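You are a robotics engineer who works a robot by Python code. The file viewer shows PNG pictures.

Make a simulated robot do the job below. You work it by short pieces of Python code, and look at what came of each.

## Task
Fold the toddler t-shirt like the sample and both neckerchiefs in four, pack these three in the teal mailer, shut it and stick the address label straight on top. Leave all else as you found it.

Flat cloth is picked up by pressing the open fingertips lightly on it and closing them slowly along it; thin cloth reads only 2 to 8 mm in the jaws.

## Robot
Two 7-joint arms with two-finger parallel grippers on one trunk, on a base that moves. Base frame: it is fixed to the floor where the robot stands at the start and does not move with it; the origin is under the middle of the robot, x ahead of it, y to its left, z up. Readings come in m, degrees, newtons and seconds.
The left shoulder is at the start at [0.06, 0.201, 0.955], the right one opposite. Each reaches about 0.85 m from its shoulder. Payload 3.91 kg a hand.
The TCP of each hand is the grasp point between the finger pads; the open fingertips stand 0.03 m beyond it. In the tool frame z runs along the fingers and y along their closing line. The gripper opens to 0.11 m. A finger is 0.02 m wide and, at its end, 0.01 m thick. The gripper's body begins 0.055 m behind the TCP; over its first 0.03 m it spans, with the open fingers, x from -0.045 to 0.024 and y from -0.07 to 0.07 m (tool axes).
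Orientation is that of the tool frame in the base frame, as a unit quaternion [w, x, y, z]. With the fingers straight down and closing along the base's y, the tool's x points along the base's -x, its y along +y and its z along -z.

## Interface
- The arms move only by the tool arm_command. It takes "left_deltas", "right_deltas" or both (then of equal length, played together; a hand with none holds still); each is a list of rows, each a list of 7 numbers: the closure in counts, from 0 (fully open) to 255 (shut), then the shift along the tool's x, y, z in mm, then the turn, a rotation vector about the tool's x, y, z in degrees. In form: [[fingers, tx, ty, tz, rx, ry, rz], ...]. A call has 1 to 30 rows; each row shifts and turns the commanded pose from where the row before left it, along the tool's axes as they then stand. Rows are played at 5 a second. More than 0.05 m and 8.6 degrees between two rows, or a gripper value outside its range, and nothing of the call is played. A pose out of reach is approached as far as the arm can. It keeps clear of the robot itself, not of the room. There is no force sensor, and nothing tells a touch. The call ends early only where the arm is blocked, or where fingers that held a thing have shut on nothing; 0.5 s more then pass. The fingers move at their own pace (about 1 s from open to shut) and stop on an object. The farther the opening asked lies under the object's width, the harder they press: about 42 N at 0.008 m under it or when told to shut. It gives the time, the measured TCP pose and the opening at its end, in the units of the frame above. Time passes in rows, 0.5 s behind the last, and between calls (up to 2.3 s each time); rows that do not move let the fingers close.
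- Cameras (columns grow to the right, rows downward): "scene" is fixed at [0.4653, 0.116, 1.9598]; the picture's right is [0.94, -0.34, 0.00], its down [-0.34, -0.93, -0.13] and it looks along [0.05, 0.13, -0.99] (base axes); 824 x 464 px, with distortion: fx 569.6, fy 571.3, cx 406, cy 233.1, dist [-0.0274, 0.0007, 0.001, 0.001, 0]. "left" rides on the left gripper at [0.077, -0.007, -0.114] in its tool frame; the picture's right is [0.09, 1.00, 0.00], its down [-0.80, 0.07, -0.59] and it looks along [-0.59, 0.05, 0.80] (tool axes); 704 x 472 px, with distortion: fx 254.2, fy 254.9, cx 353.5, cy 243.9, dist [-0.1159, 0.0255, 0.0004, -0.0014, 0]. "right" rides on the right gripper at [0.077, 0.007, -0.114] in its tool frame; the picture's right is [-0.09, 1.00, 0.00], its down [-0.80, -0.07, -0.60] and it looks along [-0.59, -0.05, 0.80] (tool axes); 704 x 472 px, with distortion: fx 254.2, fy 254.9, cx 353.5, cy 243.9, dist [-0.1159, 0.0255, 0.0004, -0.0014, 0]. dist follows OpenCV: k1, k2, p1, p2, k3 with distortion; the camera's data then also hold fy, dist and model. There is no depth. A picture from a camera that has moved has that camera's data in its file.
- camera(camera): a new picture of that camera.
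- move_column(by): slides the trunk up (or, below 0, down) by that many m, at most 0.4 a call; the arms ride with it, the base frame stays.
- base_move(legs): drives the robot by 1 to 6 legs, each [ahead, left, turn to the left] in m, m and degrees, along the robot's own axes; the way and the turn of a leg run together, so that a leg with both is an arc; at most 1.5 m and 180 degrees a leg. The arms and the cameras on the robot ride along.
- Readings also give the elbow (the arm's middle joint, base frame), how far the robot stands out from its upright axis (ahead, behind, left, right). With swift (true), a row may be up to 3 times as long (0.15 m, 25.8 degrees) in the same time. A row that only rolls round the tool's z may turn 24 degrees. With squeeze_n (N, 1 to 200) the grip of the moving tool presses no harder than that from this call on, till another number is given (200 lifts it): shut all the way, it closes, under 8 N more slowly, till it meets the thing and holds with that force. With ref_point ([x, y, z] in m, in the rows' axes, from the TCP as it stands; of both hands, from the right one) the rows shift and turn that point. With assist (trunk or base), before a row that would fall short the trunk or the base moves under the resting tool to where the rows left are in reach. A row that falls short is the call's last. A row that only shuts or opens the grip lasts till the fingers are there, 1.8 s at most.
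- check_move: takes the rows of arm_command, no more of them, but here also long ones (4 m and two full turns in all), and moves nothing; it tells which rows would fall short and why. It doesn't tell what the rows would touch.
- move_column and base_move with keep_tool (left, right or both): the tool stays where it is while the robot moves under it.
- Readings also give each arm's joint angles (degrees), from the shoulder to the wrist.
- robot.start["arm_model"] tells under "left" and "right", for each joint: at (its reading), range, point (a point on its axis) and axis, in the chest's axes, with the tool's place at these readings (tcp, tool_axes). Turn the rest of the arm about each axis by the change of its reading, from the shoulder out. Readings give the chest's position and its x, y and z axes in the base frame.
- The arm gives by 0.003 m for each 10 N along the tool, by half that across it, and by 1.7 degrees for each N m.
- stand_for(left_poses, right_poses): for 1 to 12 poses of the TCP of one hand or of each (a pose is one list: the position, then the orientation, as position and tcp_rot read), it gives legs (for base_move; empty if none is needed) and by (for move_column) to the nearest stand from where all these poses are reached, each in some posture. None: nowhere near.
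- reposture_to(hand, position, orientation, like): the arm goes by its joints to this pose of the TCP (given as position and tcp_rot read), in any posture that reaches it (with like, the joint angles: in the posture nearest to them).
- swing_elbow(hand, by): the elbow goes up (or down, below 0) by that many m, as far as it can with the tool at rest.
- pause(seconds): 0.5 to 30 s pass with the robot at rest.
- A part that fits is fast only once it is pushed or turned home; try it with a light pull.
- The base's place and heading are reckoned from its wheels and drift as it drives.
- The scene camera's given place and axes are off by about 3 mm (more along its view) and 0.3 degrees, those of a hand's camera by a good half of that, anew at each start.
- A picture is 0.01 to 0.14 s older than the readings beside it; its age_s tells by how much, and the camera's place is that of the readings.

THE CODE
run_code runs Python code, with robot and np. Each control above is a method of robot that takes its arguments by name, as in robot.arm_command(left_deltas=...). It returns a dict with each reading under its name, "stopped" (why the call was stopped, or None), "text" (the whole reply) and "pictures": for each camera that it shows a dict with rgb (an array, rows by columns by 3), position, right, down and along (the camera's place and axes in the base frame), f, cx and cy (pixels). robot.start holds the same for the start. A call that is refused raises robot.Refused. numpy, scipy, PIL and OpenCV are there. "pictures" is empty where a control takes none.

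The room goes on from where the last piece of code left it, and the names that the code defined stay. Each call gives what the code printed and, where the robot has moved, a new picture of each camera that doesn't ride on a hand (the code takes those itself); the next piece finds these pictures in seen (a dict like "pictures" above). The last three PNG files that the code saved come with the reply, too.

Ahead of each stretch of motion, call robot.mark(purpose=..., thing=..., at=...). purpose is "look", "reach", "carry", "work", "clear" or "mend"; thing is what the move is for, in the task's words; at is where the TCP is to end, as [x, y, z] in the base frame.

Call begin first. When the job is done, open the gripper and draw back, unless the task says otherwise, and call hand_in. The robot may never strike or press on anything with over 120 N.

Request:
begin()

```text
The code runs in /workdir/runs/start0.
clock: 0.0
left_position: [0.3711, 0.4628, 1.0398]
left_tcp_rot: [-0.001, 0.0, 1.0, 0.0]
left_width: 0.1101
left_joint angles: [21.8, 5.3, -3.7, 79.9, -17.7, 86.0, -25.7]
left_elbow: [0.089, 0.328, 1.267]
right_position: [0.4339, -0.2962, 1.0778]
right_tcp_rot: [-0.001, 0.0, 1.0, 0.0]
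right_width: 0.1101
right_joint angles: [-8.3, 10.5, -5.8, 78.0, -19.0, 92.4, 2.0]
right_elbow: [0.121, -0.307, 1.27]
trunk travel left (down, up): [-0.399, 0.191]
robot x, y, heading: [0.0006, -0.0042, 0.1]
stands out: [0.48, 0.29, 0.53, 0.37]
chest position: [0.0013, 0.0003, 0.9549]
chest axes: [[1.0, 0.0, -0.0013], [0.0, 1.0, -0.0003], [0.0013, 0.0003, 1.0]]
at 0 s; pictures: scene
```

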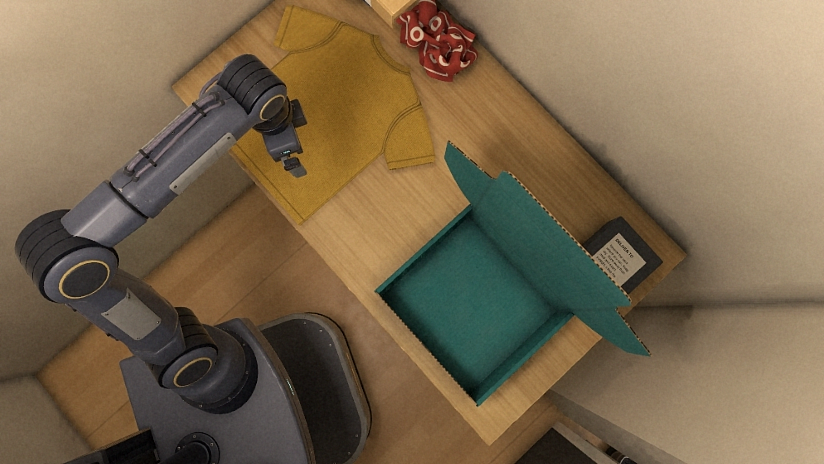

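```python
from PIL import Image
import json
print(robot.start.keys())
print(robot.start['text'])
print(robot.start['arm_model'])
def save(p,name,scale=1):
    im=Image.fromarray(p['rgb'])
    if scale!=1: im=im.resize((int(im.width*scale),int(im.height*scale)),Image.LANCZOS)
    im.save(name)
S0=robot.start['pictures']['scene']
print({k:v for k,v in S0.items() if k!='rgb'})
L0=robot.camera(camera='left')['pictures']['left']
R0=robot.camera(camera='right')['pictures']['right']
print({k:v for k,v in L0.items() if k!='rgb'})
print({k:v for k,v in R0.items() if k!='rgb'})
save(S0,'s.png',2);save(L0,'l.png',2);save(R0,'r.png',2)
```

```text
dict_keys(['stopped', 'text', 'clock', 'left_position', 'left_tcp_rot', 'left_width', 'left_joint angles', 'left_elbow', 'right_position', 'right_tcp_rot', 'right_width', 'right_joint angles', 'right_elbow', 'trunk travel left (down, up)', 'robot x, y, heading', 'stands out', 'chest position', 'chest axes', 'pictures', 'arm_model'])
clock: 0.0
left_position: [0.3711, 0.4628, 1.0398]
left_tcp_rot: [-0.001, 0.0, 1.0, 0.0]
left_width: 0.1101
left_joint angles: [21.8, 5.3, -3.7, 79.9, -17.7, 86.0, -25.7]
left_elbow: [0.089, 0.328, 1.267]
right_position: [0.4339, -0.2962, 1.0778]
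right_tcp_rot: [-0.001, 0.0, 1.0, 0.0]
right_width: 0.1101
right_joint angles: [-8.3, 10.5, -5.8, 78.0, -19.0, 92.4, 2.0]
right_elbow: [0.121, -0.307, 1.27]
trunk travel left (down, up): [-0.399, 0.191]
robot x, y, heading: [0.0006, -0.0042, 0.1]
stands out: [0.48, 0.29, 0.53, 0.37]
chest position: [0.0013, 0.0003, 0.9549]
chest axes: [[1.0, 0.0, -0.0013], [0.0, 1.0, -0.0003], [0.0013, 0.0003, 1.0]]
{'left': {'at': [21.83, 5.32, -3.75, 79.93, -17.71, 86.02, -25.68], 'range': [[-129.0, 129.0], [-84.0, 118.0], [-147.0, 147.0], [2.0, 152.0], [-164.0, 164.0], [-115.0, 115.0], [-172.0, 172.0]], 'point': [[0.0589, 0.146, -0.1508], [0.0587, 0.2011, 0.0004], [0.0673, 0.239, 0.094], [0.0874, 0.3274, 0.3126], [0.1772, 0.3705, 0.3058], [0.368, 0.4621, 0.2914], [0.3681, 0.4621, 0.2214]], 'axis': [[-0.0013, 0.3426, 0.9395], [-0.3714, 0.8721, -0.3185], [-0.0849, -0.3735, -0.9237], [-0.4311, 0.8496, -0.304], [-0.8993, -0.432, 0.068], [-0.433, 0.9014, -0.0004], [-0.0015, -0.0002, 1.0]], 'slides': [False, False, False, False, False, False, False], 'tcp': [0.3683, 0.4622, 0.0864], 'tool_axes': [[-1.0, 0.0004, -0.0015], [0.0004, 1.0, 0.0002], [0.0015, 0.0002, -1.0]]}, 'right': {'at': [-8.28, 10.48, -5.76, 77.96, -19.0, 92.4, 1.95], 'range': [[-129.0, 129.0], [-84.0, 118.0], [-147.0, 147.0], [2.0, 152.0], [-164.0, 164.0], [-115.0, 115.0], [-172.0, 172.0]], 'point': [[0.0589, -0.1465, -0.1509], [0.0587, -0.2017, 0.0002], [0.0768, -0.2334, 0.0948], [0.1192, -0.3075, 0.3155], [0.2188, -0.3041, 0.3199], [0.4307, -0.2969, 0.3291], [0.4308, -0.2969, 0.2591]], 'axis': [[0.0013, 0.3432, -0.9393], [-0.1444, 0.9295, 0.3394], [0.1788, -0.3129, 0.9328], [-0.0461, 0.9444, 0.3256], [0.9985, 0.0338, 0.0435], [-0.0338, 0.9994, 0.0003], [0.0016, 0.0004, -1.0]], 'slides': [False, False, False, False, False,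 False, False], 'tcp': [0.431, -0.2968, 0.1241], 'tool_axes': [[-1.0, 0.0002, -0.0016], [0.0002, 1.0, 0.0004], [0.0016, 0.0004, -1.0]]}}
{'position': array([0.4653, 0.116 , 1.9598]), 'right': array([ 0.9397, -0.3421,  0.    ]), 'down': array([-0.339 , -0.9312, -0.1338]), 'along': array([ 0.0458,  0.1257, -0.991 ]), 'f': 569.6, 'cx': 406.0, 'cy': 233.1, 'fy': 571.3, 'dist': array([-0.0274,  0.0007,  0.001 ,  0.001 ,  0.    ]), 'model': 'radial', 'age_s': 0.111}
{'position': array([0.2934, 0.457 , 1.1539]), 'right': array([-0.088 ,  0.9962,  0.    ]), 'down': array([0.8006, 0.0707, 0.5951]), 'along': array([ 0.5928,  0.0524, -0.8037]), 'f': 254.2, 'cx': 353.5, 'cy': 243.9, 'fy': 254.9, 'dist': array([-0.1159,  0.0255,  0.0004, -0.0014,  0.    ]), 'model': 'radial', 'age_s': 0.109}
{'position': array([ 0.3572, -0.2887,  1.1923]), 'right': array([8.760e-02, 9.962e-01, 2.000e-04]), 'down': array([ 0.8003, -0.0705,  0.5955]), 'along': array([ 0.5931, -0.052 , -0.8034]), 'f': 254.2, 'cx': 353.5, 'cy': 243.9, 'fy': 254.9, 'dist': array([-0.1159,  0.0255,  0.0004, -0.0014,  0.    ]), 'model': 'radial', 'age_s': 0.137}
at 0 s; pictures: s.png, l.png, r.png
```

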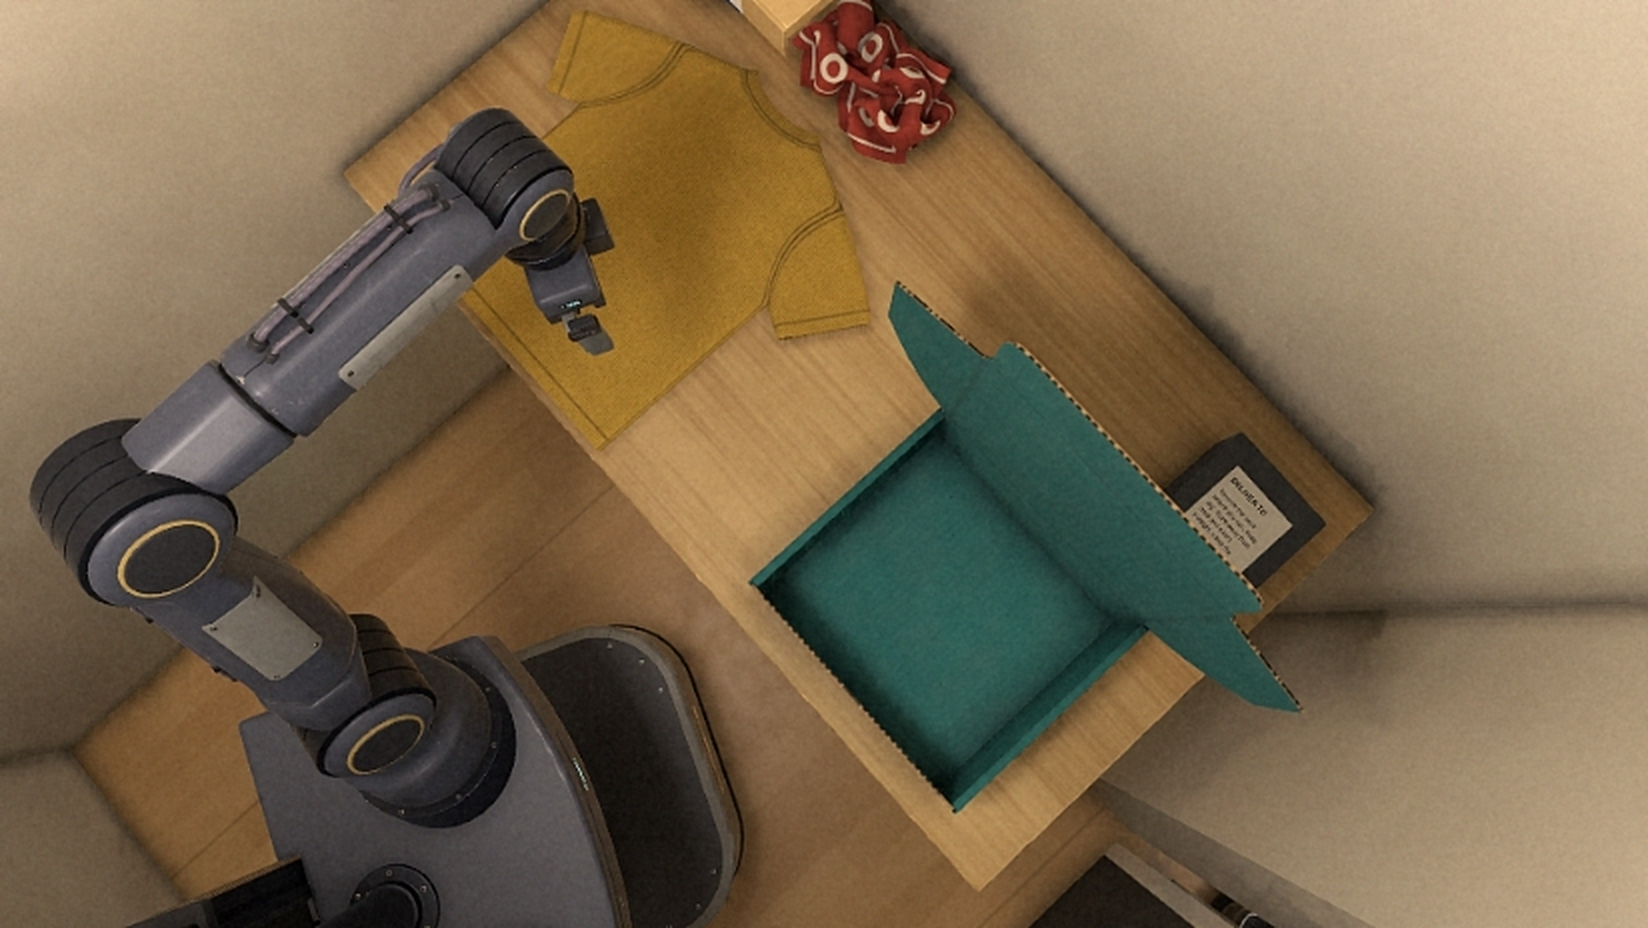

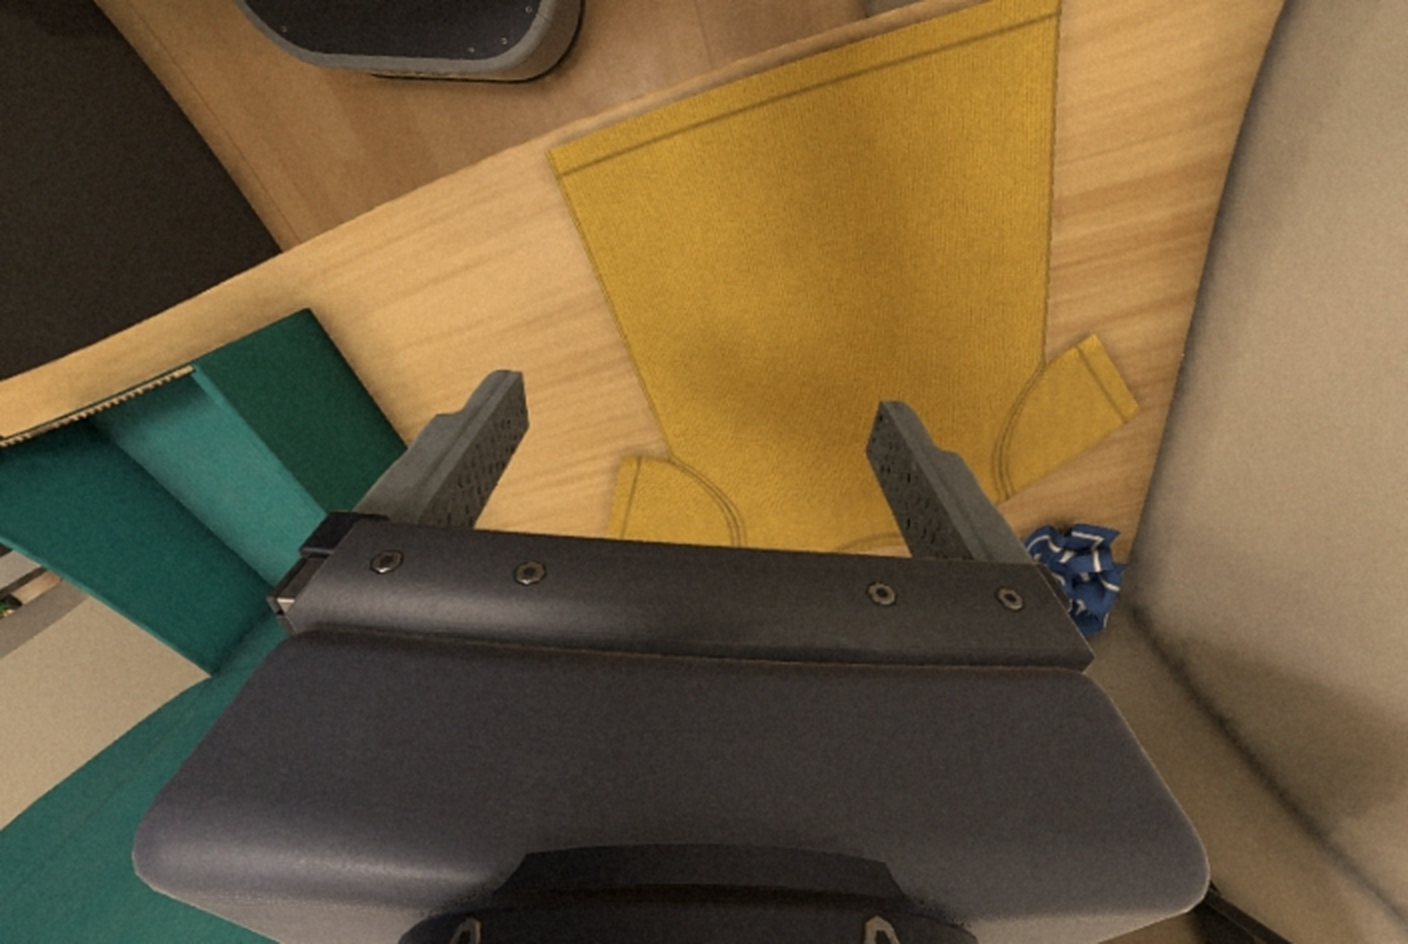

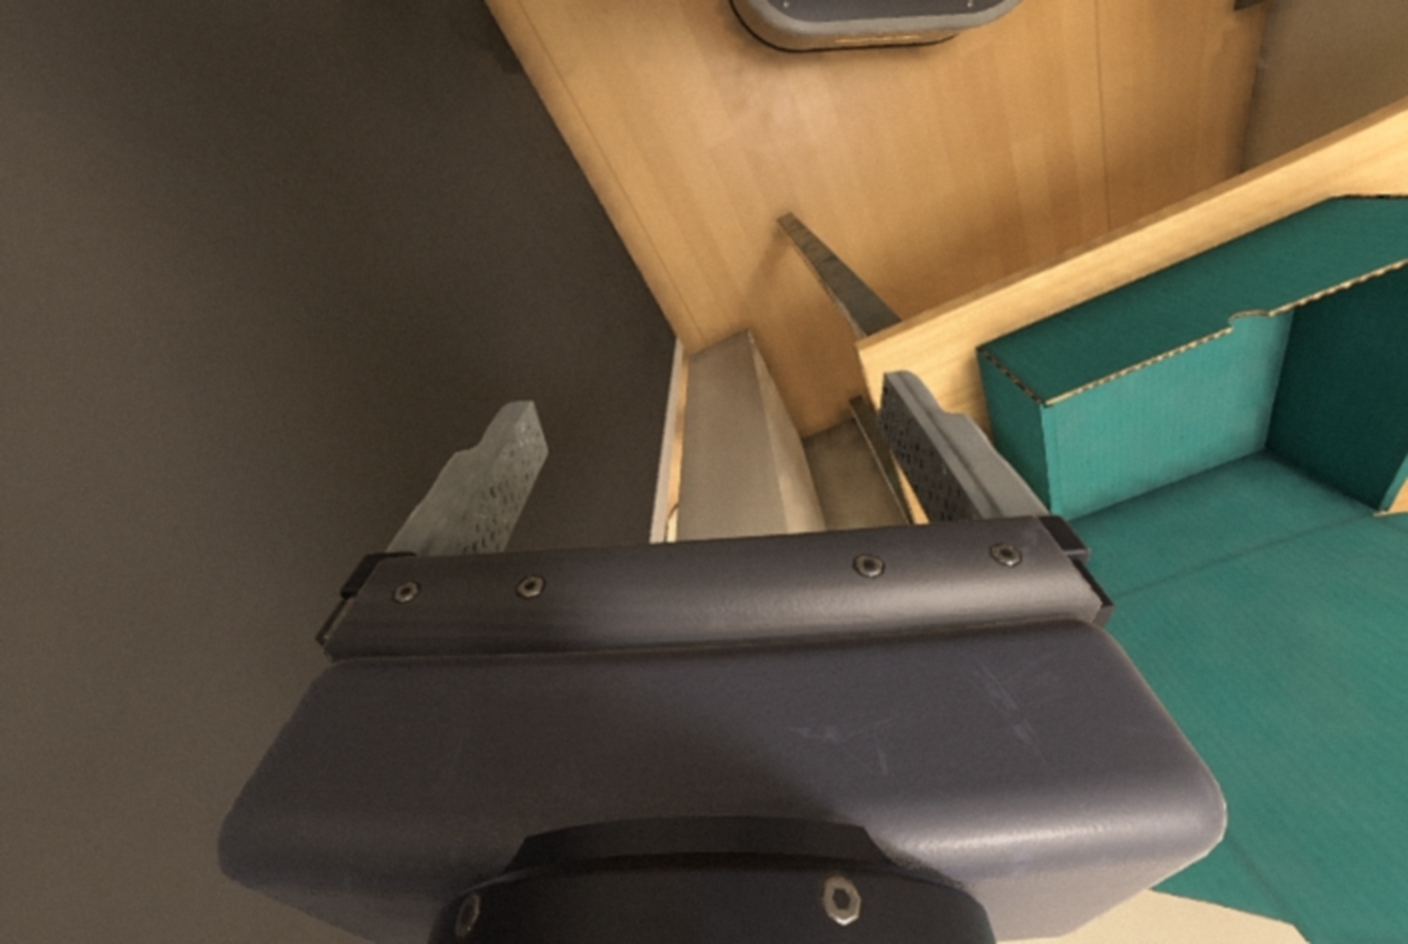

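```python
import cv2
from scipy.spatial.transform import Rotation as Rot
np.set_printoptions(precision=4,suppress=True,linewidth=150)
def Kof(p): return np.array([[p['f'],0,p['cx']],[0,p.get('fy',p['f']),p['cy']],[0,0,1.]])
def Rof(p): return np.array([p['right'],p['down'],p['along']],float).T
def ray(p,uv):
    uv=np.array(uv,float).reshape(-1,1,2)
    n=cv2.undistortPointsIter(uv,Kof(p),np.array(p['dist'],float),None,None,(cv2.TERM_CRITERIA_COUNT|cv2.TERM_CRITERIA_EPS,100,1e-9)).reshape(-1,2)
    d=np.c_[n,np.ones(len(n))]@Rof(p).T
    return d/np.linalg.norm(d,axis=1)[:,None]
def onz(p,uv,z):
    d=ray(p,uv);o=np.array(p['position']);t=(z-o[2])/d[:,2]
    r=o+d*t[:,None]
    return r[0] if np.ndim(uv)==1 else r
def proj(p,X):
    X=np.array(X,float).reshape(-1,3)
    c=(X-np.array(p['position']))@Rof(p)
    uv,_=cv2.projectPoints(c,np.zeros(3),np.zeros(3),Kof(p),np.array(p['dist'],float))
    return uv.reshape(-1,2)
def tri(*obs):
    A=np.zeros((3,3));b=np.zeros(3);rs=[]
    for p,uv in obs:
        d=ray(p,uv)[0];o=np.array(p['position']);M=np.eye(3)-np.outer(d,d);A+=M;b+=M@o;rs.append((o,M))
    X=np.linalg.solve(A,b)
    return X,np.array([np.linalg.norm(M@(X-o)) for o,M in rs])
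h=lambda u,v:(u/2-.25,v/2-.25)
print('hem R',tri((S0,h(603,448)),(L0,h(548,151))))
print('sleeve R low',tri((S0,h(779,340)),(L0,h(621,457))))
print('sleeve L low',tri((S0,h(548,91)),(L0,h(1095,335))))
print('sleeve L up',tri((S0,h(574,9)),(L0,h(1140,411))))
print('table corner',tri((S0,h(979,890)),(R0,h(858,344))))
print('box corner FL top',tri((S0,h(751,582)),(L0,h(196,364))))
print('box corner FR top',tri((S0,h(956,811)),(R0,h(1043,404))))
```

```text
hem R (array([0.3156, 0.3579, 0.7797]), array([0.0047, 0.0047]))
sleeve R low (array([0.5328, 0.4033, 0.7921]), array([0.0015, 0.0015]))
sleeve L low (array([0.3862, 0.7462, 0.8087]), array([0.0064, 0.0064]))
sleeve L up (array([0.4426, 0.8285, 0.8031]), array([0.0049, 0.0049]))
table corner (array([ 0.523 , -0.1823,  0.7938]), array([0.008, 0.008]))
box corner FL top (array([0.4217, 0.1682, 0.8961]), array([0.0024, 0.0024]))
box corner FR top (array([ 0.5239, -0.084 ,  0.9068]), array([0.0053, 0.0053]))
at 0 s; pictures: none, as the robot has not moved
```

```python
def ortho(p,z,xr,yr,res=0.001,ang=0,org=(0,0),grid=0.1,name=None):
    # image: up = +x', left=+y' in a frame turned by ang about org
    xs=np.arange(xr[1],xr[0],-res);ys=np.arange(yr[1],yr[0],-res)
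    Xp,Yp=np.meshgrid(xs,ys,indexing='ij')
    c,s=np.cos(np.radians(ang)),np.sin(np.radians(ang))
    X=org[0]+c*Xp-s*Yp;Y=org[1]+s*Xp+c*Yp
    P=np.stack([X,Y,np.full_like(X,z)],-1).reshape(-1,3)
    cc=(P-np.array(p['position']))@Rof(p)
    x=cc[:,0]/cc[:,2];y=cc[:,1]/cc[:,2];r2=x*x+y*y
    k1,k2,p1,p2,k3=p['dist'];f=1+k1*r2+k2*r2**2+k3*r2**3
    u=p['f']*(x*f+2*p1*x*y+p2*(r2+2*x*x))+p['cx'];v=p.get('fy',p['f'])*(y*f+p1*(r2+2*y*y)+2*p2*x*y)+p['cy']
    bad=(cc[:,2]<=0.01)|(r2>5);u[bad]=-10;v[bad]=-10
    im=cv2.remap(p['rgb'],u.reshape(X.shape).astype('f4'),v.reshape(X.shape).astype('f4'),cv2.INTER_CUBIC)
    im=np.ascontiguousarray(im)
    if grid:
        ov=im.copy()
        for g in np.arange(np.ceil(xr[0]/grid-1e-9)*grid,xr[1],grid):
            r=int(round((xr[1]-g)/res));cv2.line(ov,(0,r),(im.shape[1],r),(0,255,255),1);cv2.putText(im,'%.2f'%g,(2,r-2),0,0.45,(255,255,255),1);cv2.putText(ov,'%.2f'%g,(2,r-2),0,0.45,(255,255,255),1)
        for g in np.arange(np.ceil(yr[0]/grid-1e-9)*grid,yr[1],grid):
            r=int(round((yr[1]-g)/res));cv2.line(ov,(r,0),(r,im.shape[0]),(0,255,255),1);cv2.putText(im,'%.2f'%g,(r+2,12),0,0.45,(255,255,255),1);cv2.putText(ov,'%.2f'%g,(r+2,12),0,0.45,(255,255,255),1)
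        im=cv2.addWeighted(im,.7,ov,.3,0)
    if name: Image.fromarray(im).save(name)
    return im
ortho(S0,0.795,(-0.1,1.2),(-0.35,1.2),res=0.0012,name='s.png')
ortho(L0,0.795,(-0.1,1.2),(-0.35,1.2),res=0.0012,name='l.png');
for n,uv in dict(FL=(344,174),FR=(979,890),BR=(1373,511),back=(960,80),left=(550,0)).items(): print(n,onz(S0,h(*uv),0.795))
```

```text
FL [0.1531 0.735  0.795 ]
FR [ 0.5297 -0.1866  0.795 ]
BR [1.0469 0.023  0.795 ]
back [0.814  0.6061 0.795 ]
left [0.4243 0.8485 0.795 ]
at 0 s; pictures: s.png, l.png
```

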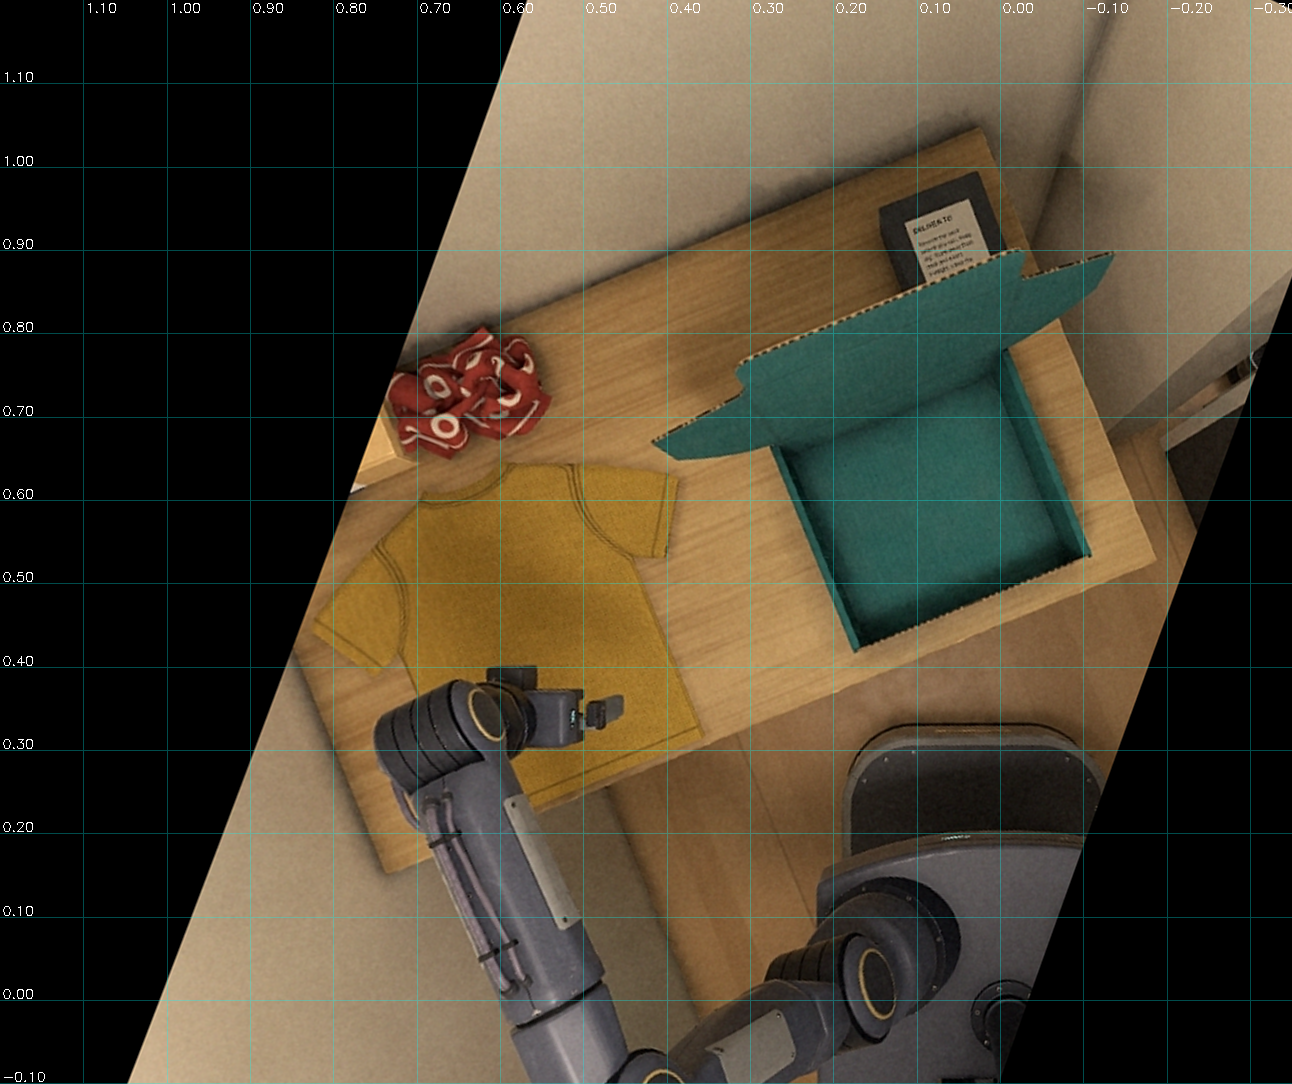

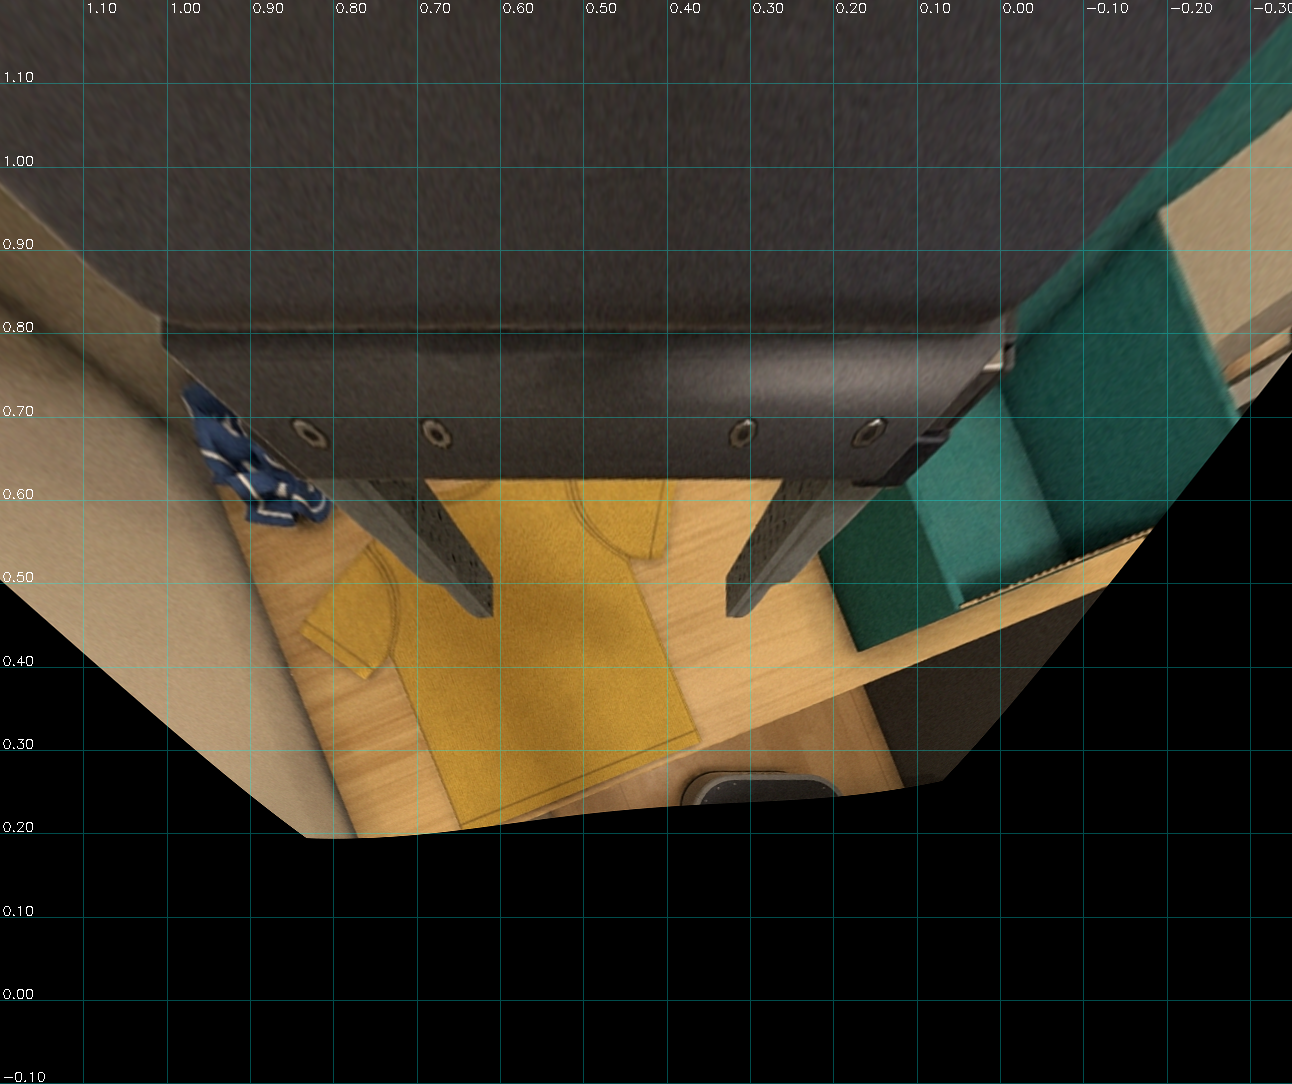

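```python
ANG=22.2
ca,sa=np.cos(np.radians(ANG)),np.sin(np.radians(ANG))
RT=np.array([[ca,-sa,0],[sa,ca,0],[0,0,1]])
toT=lambda p: np.array(p,float)@RT
toB=lambda p: np.array(p,float)@RT.T
def crop(p,box,scale,name):
    im=Image.fromarray(p['rgb']).crop(box);im=im.resize((int(im.width*scale),int(im.height*scale)),Image.BICUBIC);im.save(name)
for n,uv in dict(wl1=(510,370),wl2=(75,750),wb=(0,768),wr1=(1100,780),wr2=(1165,850),dark=(1030,925),basef1=(690,690),basef2=(745,840)).items(): print(n,toT(onz(S0,h(*uv),0.0)),onz(S0,h(*uv),0.0))
for n,uv in dict(r1=(685,355),r2=(490,0),r3=(750,332),leg=(785,215),r4=(805,437)).items(): print(n,toT(onz(R0,h(*uv),0.0)))
crop(S0,(560,195,700,315),8,'a.png')
crop(S0,(360,120,680,430),4,'b.png')
crop(S0,(340,0,500,100),8,'c.png')
```

```text
wl1 [0.3729 0.6125 0.    ] [0.1138 0.708  0.    ]
wl2 [-0.6043  0.6132  0.    ] [-0.7912  0.3394  0.    ]
wb [-0.7207  0.6768  0.    ] [-0.923   0.3544  0.    ]
wr1 [ 0.6545 -0.5882  0.    ] [ 0.8282 -0.2973  0.    ]
wr2 [ 0.6559 -0.7433  0.    ] [ 0.8881 -0.4404  0.    ]
dark [ 0.4067 -0.6783  0.    ] [ 0.6328 -0.4743  0.    ]
basef1 [ 0.2432 -0.0148  0.    ] [0.2308 0.0782 0.    ]
basef2 [ 0.1486 -0.2602  0.    ] [ 0.2359 -0.1848  0.    ]
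r1 [ 0.6198 -0.669   0.    ]
r2 [-0.158  -0.6512  0.    ]
r3 [ 0.6397 -0.5021  0.    ]
leg [ 0.4364 -0.3249  0.    ]
r4 [ 0.9747 -0.4898  0.    ]
at 0 s; pictures: a.png, b.png, c.png
```

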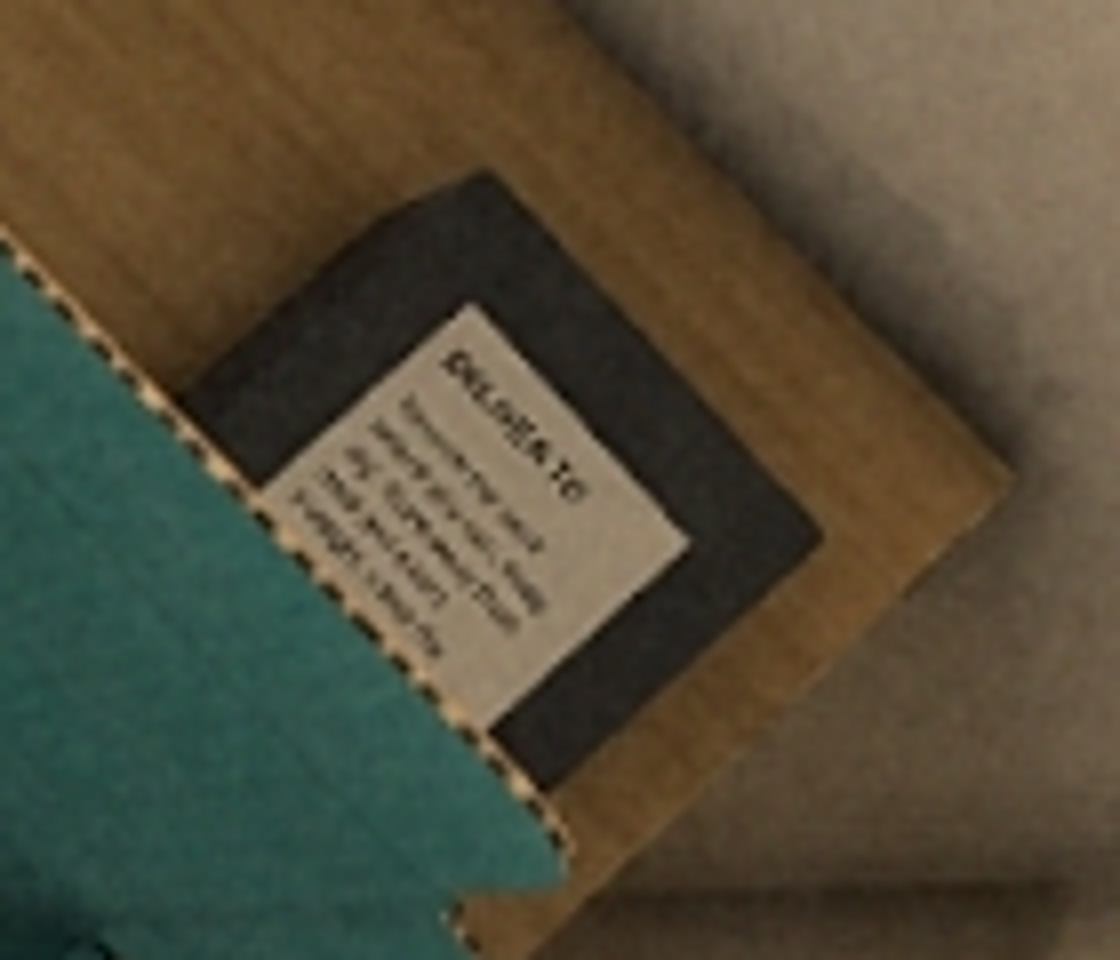

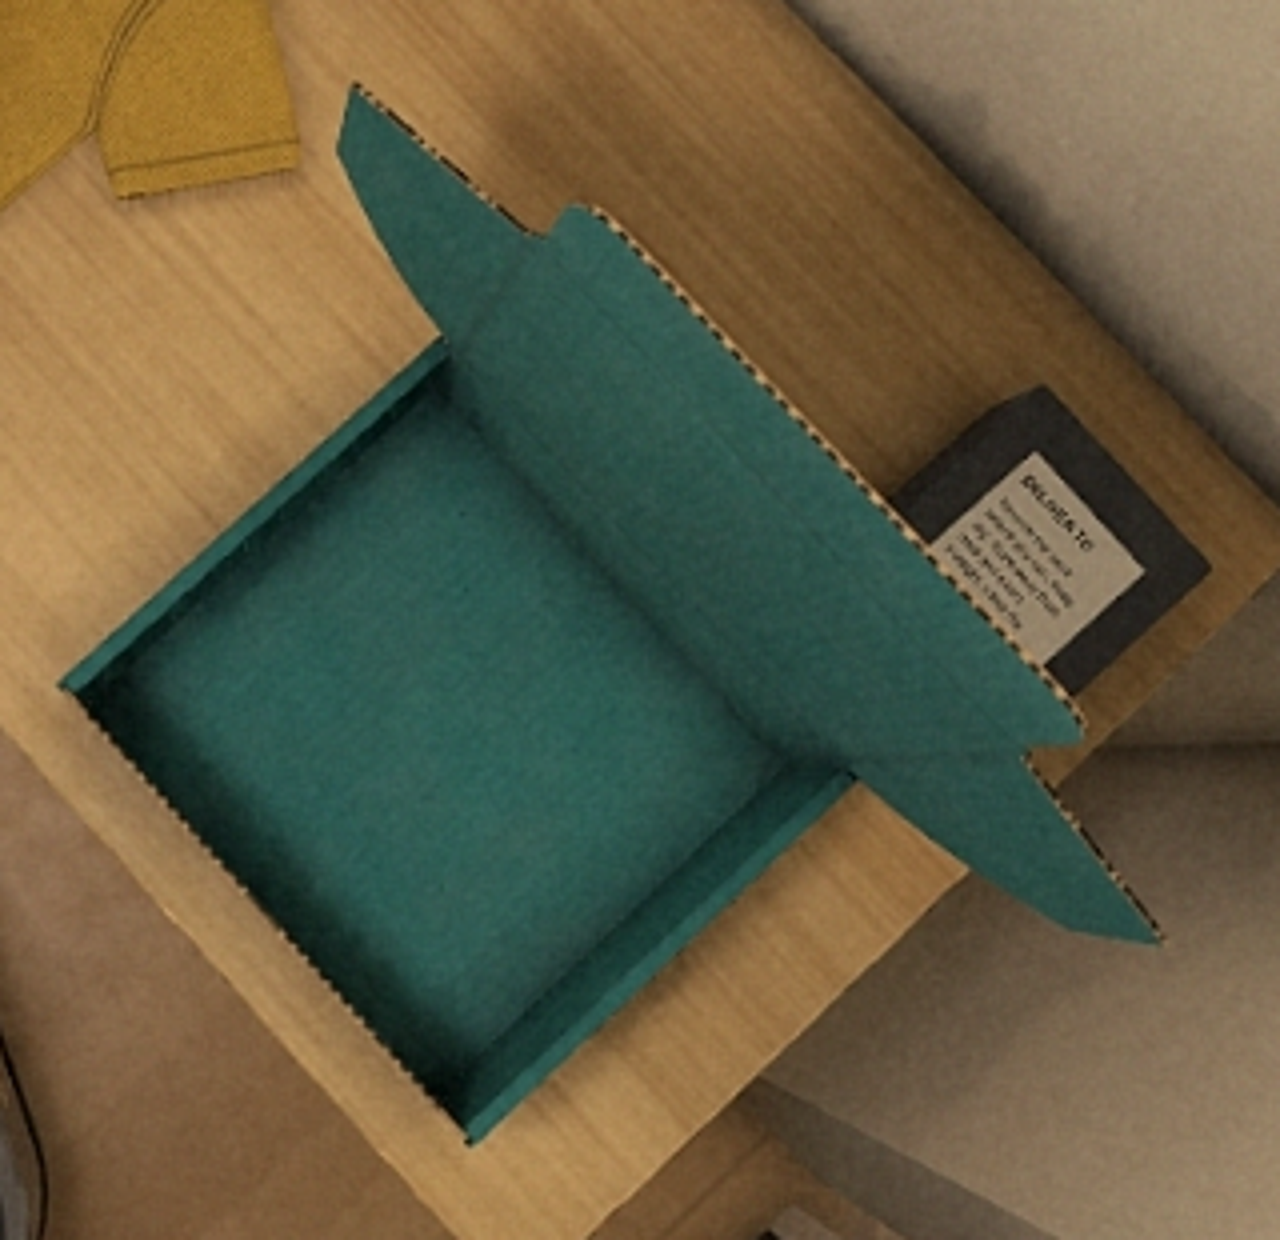

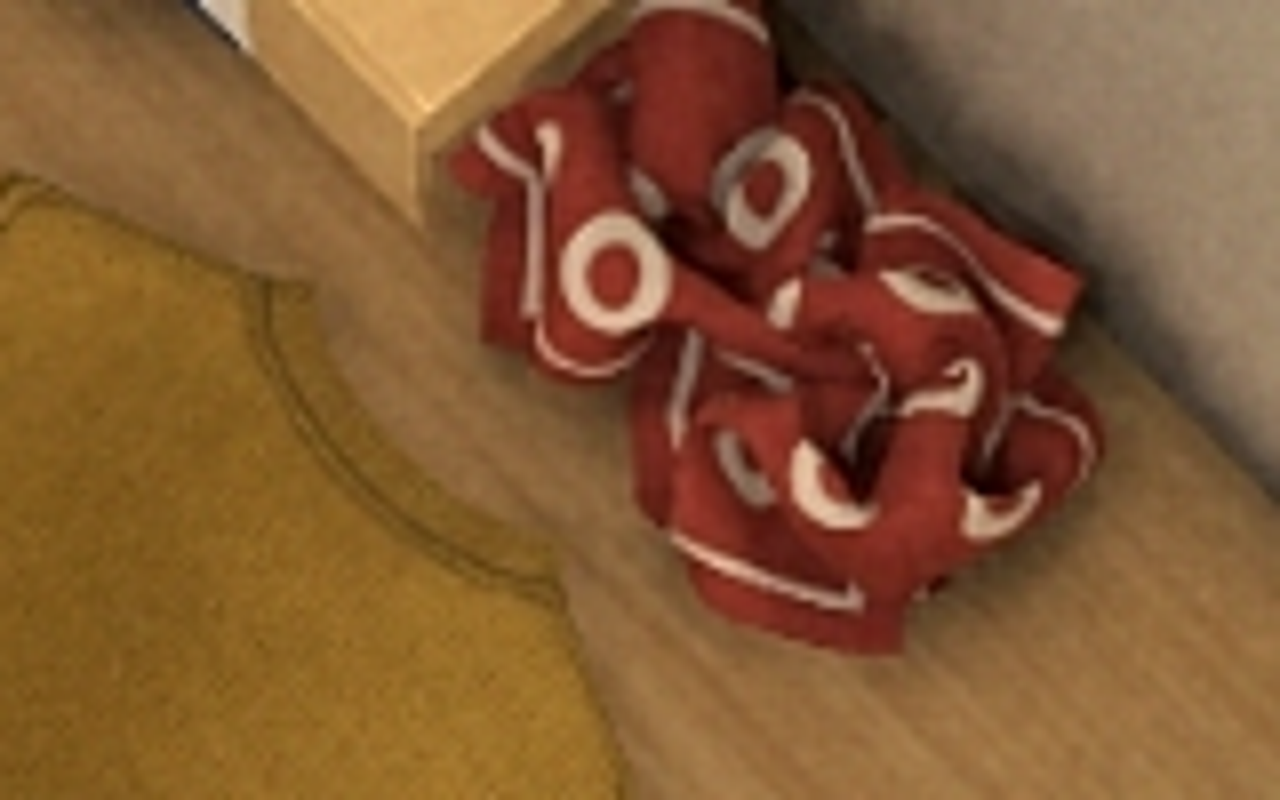

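```python
from scipy.spatial.transform import Slerp
from scipy.interpolate import PchipInterpolator
RD=np.diag([-1.,1,-1])
def q2R(q): return Rot.from_quat([q[1],q[2],q[3],q[0]]).as_matrix()
def R2q(R):
    q=Rot.from_matrix(R).as_quat();return [float(q[3]),float(q[0]),float(q[1]),float(q[2])]
def ori(yaw=0,tilt=0,roll=0,az=None,lean=0):
    # table frame. yaw about z; tilt: fingers lean to the hand's 'ahead'; roll: fingers lean to hand's left; az/lean: extra lean of the fingers toward azimuth az
    R=Rot.from_euler('z',yaw,degrees=True).as_matrix()@Rot.from_euler('y',-tilt,degrees=True).as_matrix()@Rot.from_euler('x',roll,degrees=True).as_matrix()@RD
    if az is not None:
        ax=np.array([np.sin(np.radians(az)),-np.cos(np.radians(az)),0]);R=Rot.from_rotvec(ax*np.radians(lean)).as_matrix()@R
    return R
LAST=robot.start
CMD={}
def meas(hd,r=None):
    r=r or LAST
    return toT(r[hd+'_position']),RT.T@q2R(r[hd+'_tcp_rot'])
def sync(hd):
    p,R=meas(hd);g=CMD[hd][2] if hd in CMD else 0.11
    CMD[hd]=[p,R,g]
sync('left');sync('right')
cnt=lambda w:int(round(np.clip(255*(1-w/0.11),0,255)))
def path(start,wps,v=0.2,w=35,n=None,ease=True):
    # wps: list of (pos|None,R|None,grip|None); smooth path through them; returns list of poses, one per row
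    P=[np.array(start[0],float)];Rs=[start[1]];G=[start[2]]
    for wp in wps:
        wp=list(wp)+[None]*(3-len(wp))
        P.append(P[-1] if wp[0] is None else np.array(wp[0],float));Rs.append(Rs[-1] if wp[1] is None else wp[1]);G.append(G[-1] if wp[2] is None else wp[2])
    P=np.array(P);RR=Rot.from_matrix(np.array(Rs))
    dt=[max(np.linalg.norm(P[i+1]-P[i])/v,np.degrees((RR[i].inv()*RR[i+1]).magnitude())/w,abs(G[i+1]-G[i])/0.15,0.02) for i in range(len(P)-1)]
    t=np.r_[0,np.cumsum(dt)]
    f=PchipInterpolator(t,P);sl=Slerp(t,RR)
    N=n or max(1,int(np.ceil(t[-1]*5+(1 if ease else 0))))
    while True:
        u=np.arange(1,N+1)/N
        if ease and N>=4:
            vel=np.ones(N);vel[0]=.55;vel[-1]=.4;vel[-2]=.85;u=np.cumsum(vel)/vel.sum()
        tt=np.clip(u*t[-1],0,t[-1])
        out=[(f(x),sl(x).as_matrix(),float(np.interp(x,t,G))) for x in tt]
        rows=torows(start,out);a=np.array(rows)
        if np.linalg.norm(a[:,1:4],axis=1).max()<49.5 and np.linalg.norm(a[:,4:],axis=1).max()<8.5: return out
        N+=1
def torows(start,poses):
    p,R=start[0],start[1];rows=[]
    for P,Q,g in poses:
        t=R.T@(P-p)*1000;rv=np.degrees(Rot.from_matrix(R.T@Q).as_rotvec())
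        rows.append([cnt(g)]+[float(x) for x in t]+[float(x) for x in rv]);p,R=P,Q
    return rows
def plan(L=None,R=None,**kw):
    pl={}
    if L: pl['left']=path(CMD['left'],L,**kw)
    if R: pl['right']=path(CMD['right'],R,**kw)
    if L and R:
        while len(pl['left'])!=len(pl['right']):
            n=max(len(pl['left']),len(pl['right']));k=dict(kw);k['n']=n
            pl={'left':path(CMD['left'],L,**k),'right':path(CMD['right'],R,**k)}
    return pl
def chk(pl):
    a={hd+'_deltas':torows(CMD[hd],ps)[:30] for hd,ps in pl.items()}
    r=robot.check_move(**a);print('rows',[len(x) for x in pl.values()],r['text'])
def status(r=None):
    r=r or LAST
    for hd in('left','right'):
        p,R=meas(hd,r);e=np.degrees(Rot.from_matrix(CMD[hd][1].T@R).magnitude())
        print(hd,'T',p,'err mm',np.round((p-CMD[hd][0])*1000,1),'rot %.1f'%e,'w',r[hd+'_width'],'elbow',toT(r[hd+'_elbow']),'q',r[hd+'_joint angles'])
    print('t',r['clock'],'stopped',r['stopped'],'base',r['robot x, y, heading'],'chest',r['chest position'])
def play(pl,quiet=False,**kw):
    global LAST
    n=len(next(iter(pl.values())))
    for i in range(0,n,30):
        a={hd+'_deltas':torows(CMD[hd],ps[i:i+30]) for hd,ps in pl.items()}
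        r=robot.arm_command(**a,**kw);LAST=r
        for hd,ps in pl.items(): CMD[hd]=list(ps[i:i+30][-1])
        if r['stopped']:
            print('STOPPED',r['text']);status();
            for hd in pl: sync(hd)
            raise RuntimeError('stopped')
    if not quiet: status()
    return r
def mark(purpose,thing,at): robot.mark(purpose=purpose,thing=thing,at=[float(x) for x in toB(at)])
def cam(name):
    p=dict(robot.camera(camera=name)['pictures'][name])
    for k in('position','right','down','along'): p[k]=toT(p[k])
    return p
def camT(p):
    p=dict(p)
    for k in('position','right','down','along'): p[k]=toT(p[k])
    return p
S0t,L0t,R0t=camT(S0),camT(L0),camT(R0)
status()
pl=plan(L=[((0.62,0.36,1.10),ori(5,28))])
chk(pl)
```

```text
left T [0.5185 0.2883 1.0398] err mm [0. 0. 0.] rot 0.0 w 0.1101 elbow [0.2063 0.2701 1.267 ] q [21.8, 5.3, -3.7, 79.9, -17.7, 86.0, -25.7]
right T [ 0.2898 -0.4382  1.0778] err mm [0. 0. 0.] rot 0.0 w 0.1101 elbow [-0.004 -0.33   1.27 ] q [-8.3, 10.5, -5.8, 78.0, -19.0, 92.4, 2.0]
t 0.0 stopped None base [0.0006, -0.0042, 0.1] chest [0.0013, 0.0003, 0.9549]
rows [7] every row is in reach
at 0 s; pictures: scene
```

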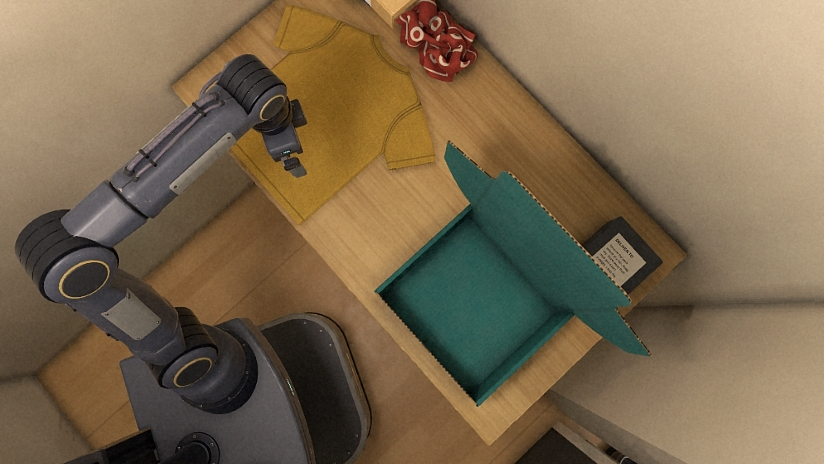

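```python
tgt=(0.70,0.38,1.08)
mark('look','the sample',tgt)
play(plan(L=[(tgt,ori(5,33))]))
L1=cam('left');S1=cam('scene')
save(L1,'l.png',2)
```

```text
left T [0.6983 0.3802 1.081 ] err mm [-1.7  0.2  1. ] rot 0.2 w 0.1101 elbow [0.2879 0.2767 1.232 ] q [30.0, 20.5, -8.2, 53.2, -5.2, 61.8, -14.4]
right T [ 0.2899 -0.4376  1.0778] err mm [0.  0.6 0. ] rot 0.0 w 0.1101 elbow [-0.004 -0.33   1.27 ] q [-8.3, 10.4, -5.7, 78.0, -19.0, 92.4, 2.0]
t 2.8 stopped None base [0.0006, -0.0042, 0.1] chest [0.0014, 0.0005, 0.9549]
at 3 s; pictures: scene, l.png
```

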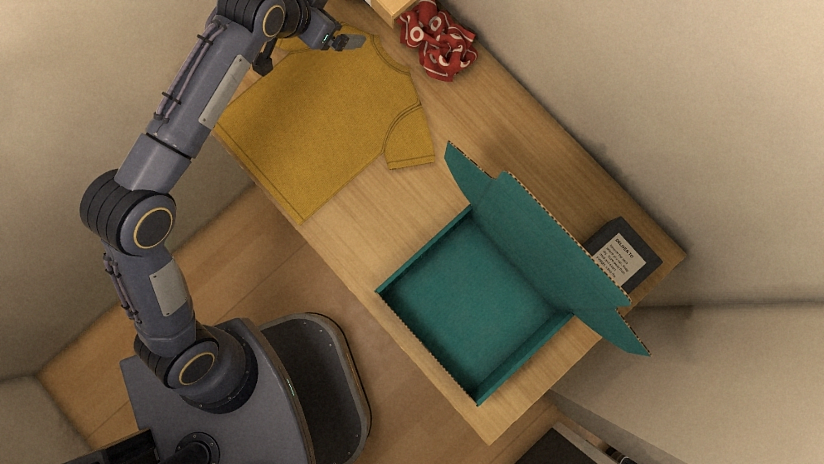

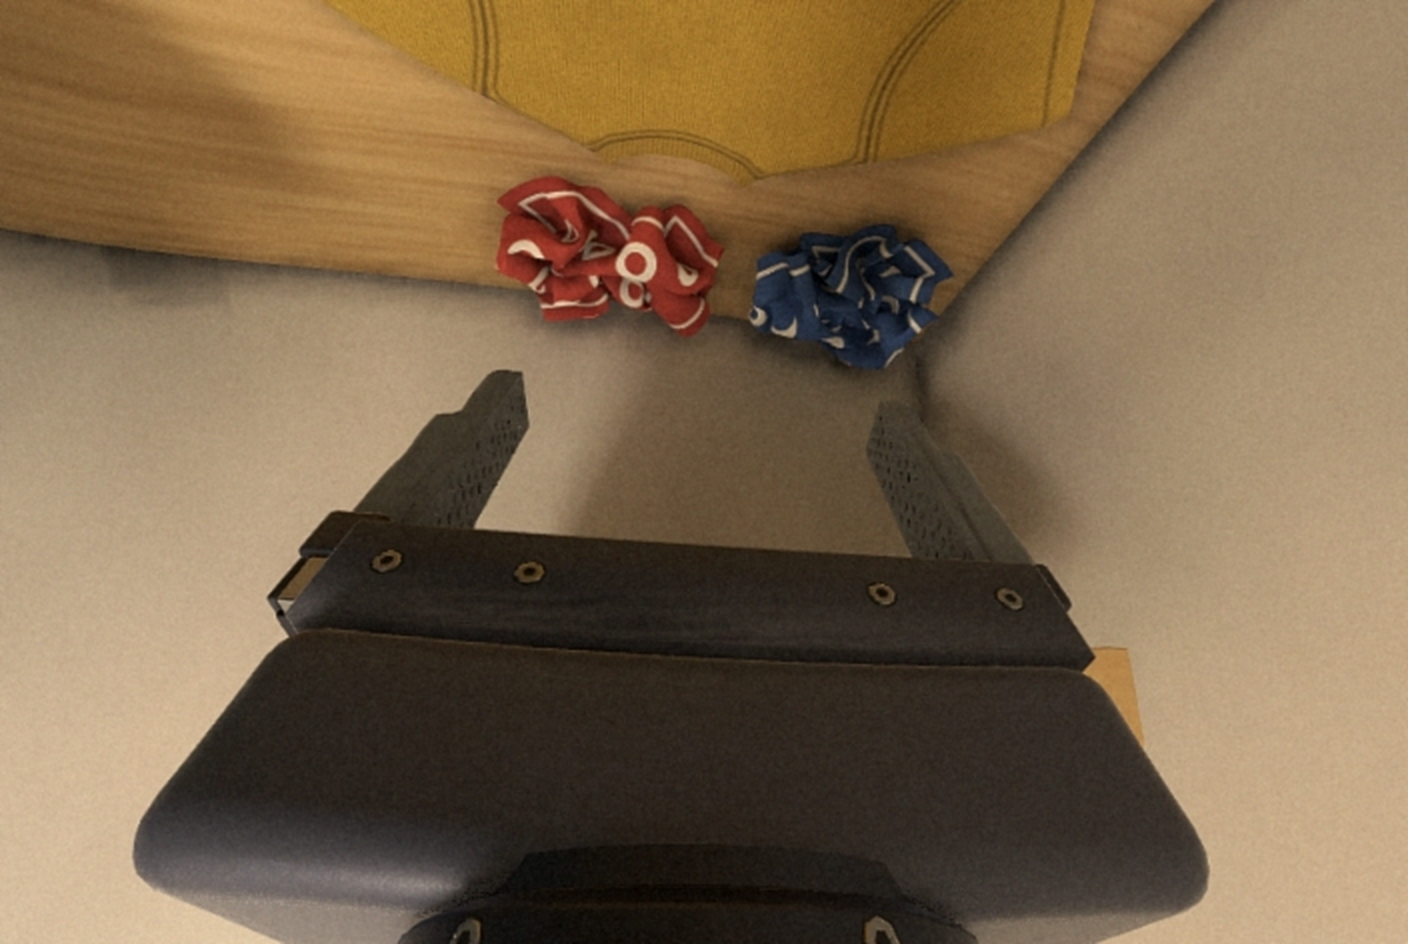

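```python
def onplane(p,uv,ax,val):
    d=ray(p,uv)[0];o=np.array(p['position']);return o+d*(val-o[ax])/d[ax]
print(L1['position'])
for uv in[(1128,648),(1143,745),(1090,650)]:
    print(uv,onplane(L1,h(*uv),0,0.985),onplane(L1,h(*uv),1,0.625),ray(L1,h(*uv)))
for uv in[(340+415/8,125/8),(340+415/8,225/8),(340+610/8,0),(340+200/8,0)]:
    print(uv,[onz(S0t,uv,z) for z in(1.05,1.1,1.15,1.2,1.25)])
crop(L1,(500,280,640,420),6,'a.png')
crop(S1,(320,0,440,60),10,'b.png')
crop(L0,(500,330,704,472),5,'c.png')
```

```text
[0.5722 0.3638 1.1347]
(1128, 648) [0.985  0.851  1.1014] [0.7935 0.625  1.1168] [[ 0.6456  0.7619 -0.0521]]
(1143, 745) [0.985  0.8486 1.1904] [0.7946 0.625  1.1647] [[0.6458 0.7585 0.0871]]
(1090, 650) [0.985  0.8019 1.1039] [0.8183 0.625  1.1163] [[ 0.6849  0.7269 -0.0511]]
(391.875, 15.625) [array([0.7903, 0.3157, 1.05  ]), array([0.773 , 0.2946, 1.1   ]), array([0.7556, 0.2735, 1.15  ]), array([0.7383, 0.2524, 1.2   ]), array([0.7209, 0.2313, 1.25  ])]
(391.875, 28.125) [array([0.7751, 0.2988, 1.05  ]), array([0.7586, 0.2786, 1.1   ]), array([0.7421, 0.2584, 1.15  ]), array([0.7255, 0.2383, 1.2   ]), array([0.709 , 0.2181, 1.25  ])]
(416.25, 0) [array([0.8405, 0.309 , 1.05  ]), array([0.8203, 0.2882, 1.1   ]), array([0.8002, 0.2675, 1.15  ]), array([0.7801, 0.2468, 1.2   ]), array([0.76 , 0.226, 1.25 ])]
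(365.0, 0) [array([0.7754, 0.3682, 1.05  ]), array([0.7589, 0.3442, 1.1   ]), array([0.7423, 0.3202, 1.15  ]), array([0.7258, 0.2962, 1.2   ]), array([0.7093, 0.2722, 1.25  ])]
at 3 s; pictures: a.png, b.png, c.png
```

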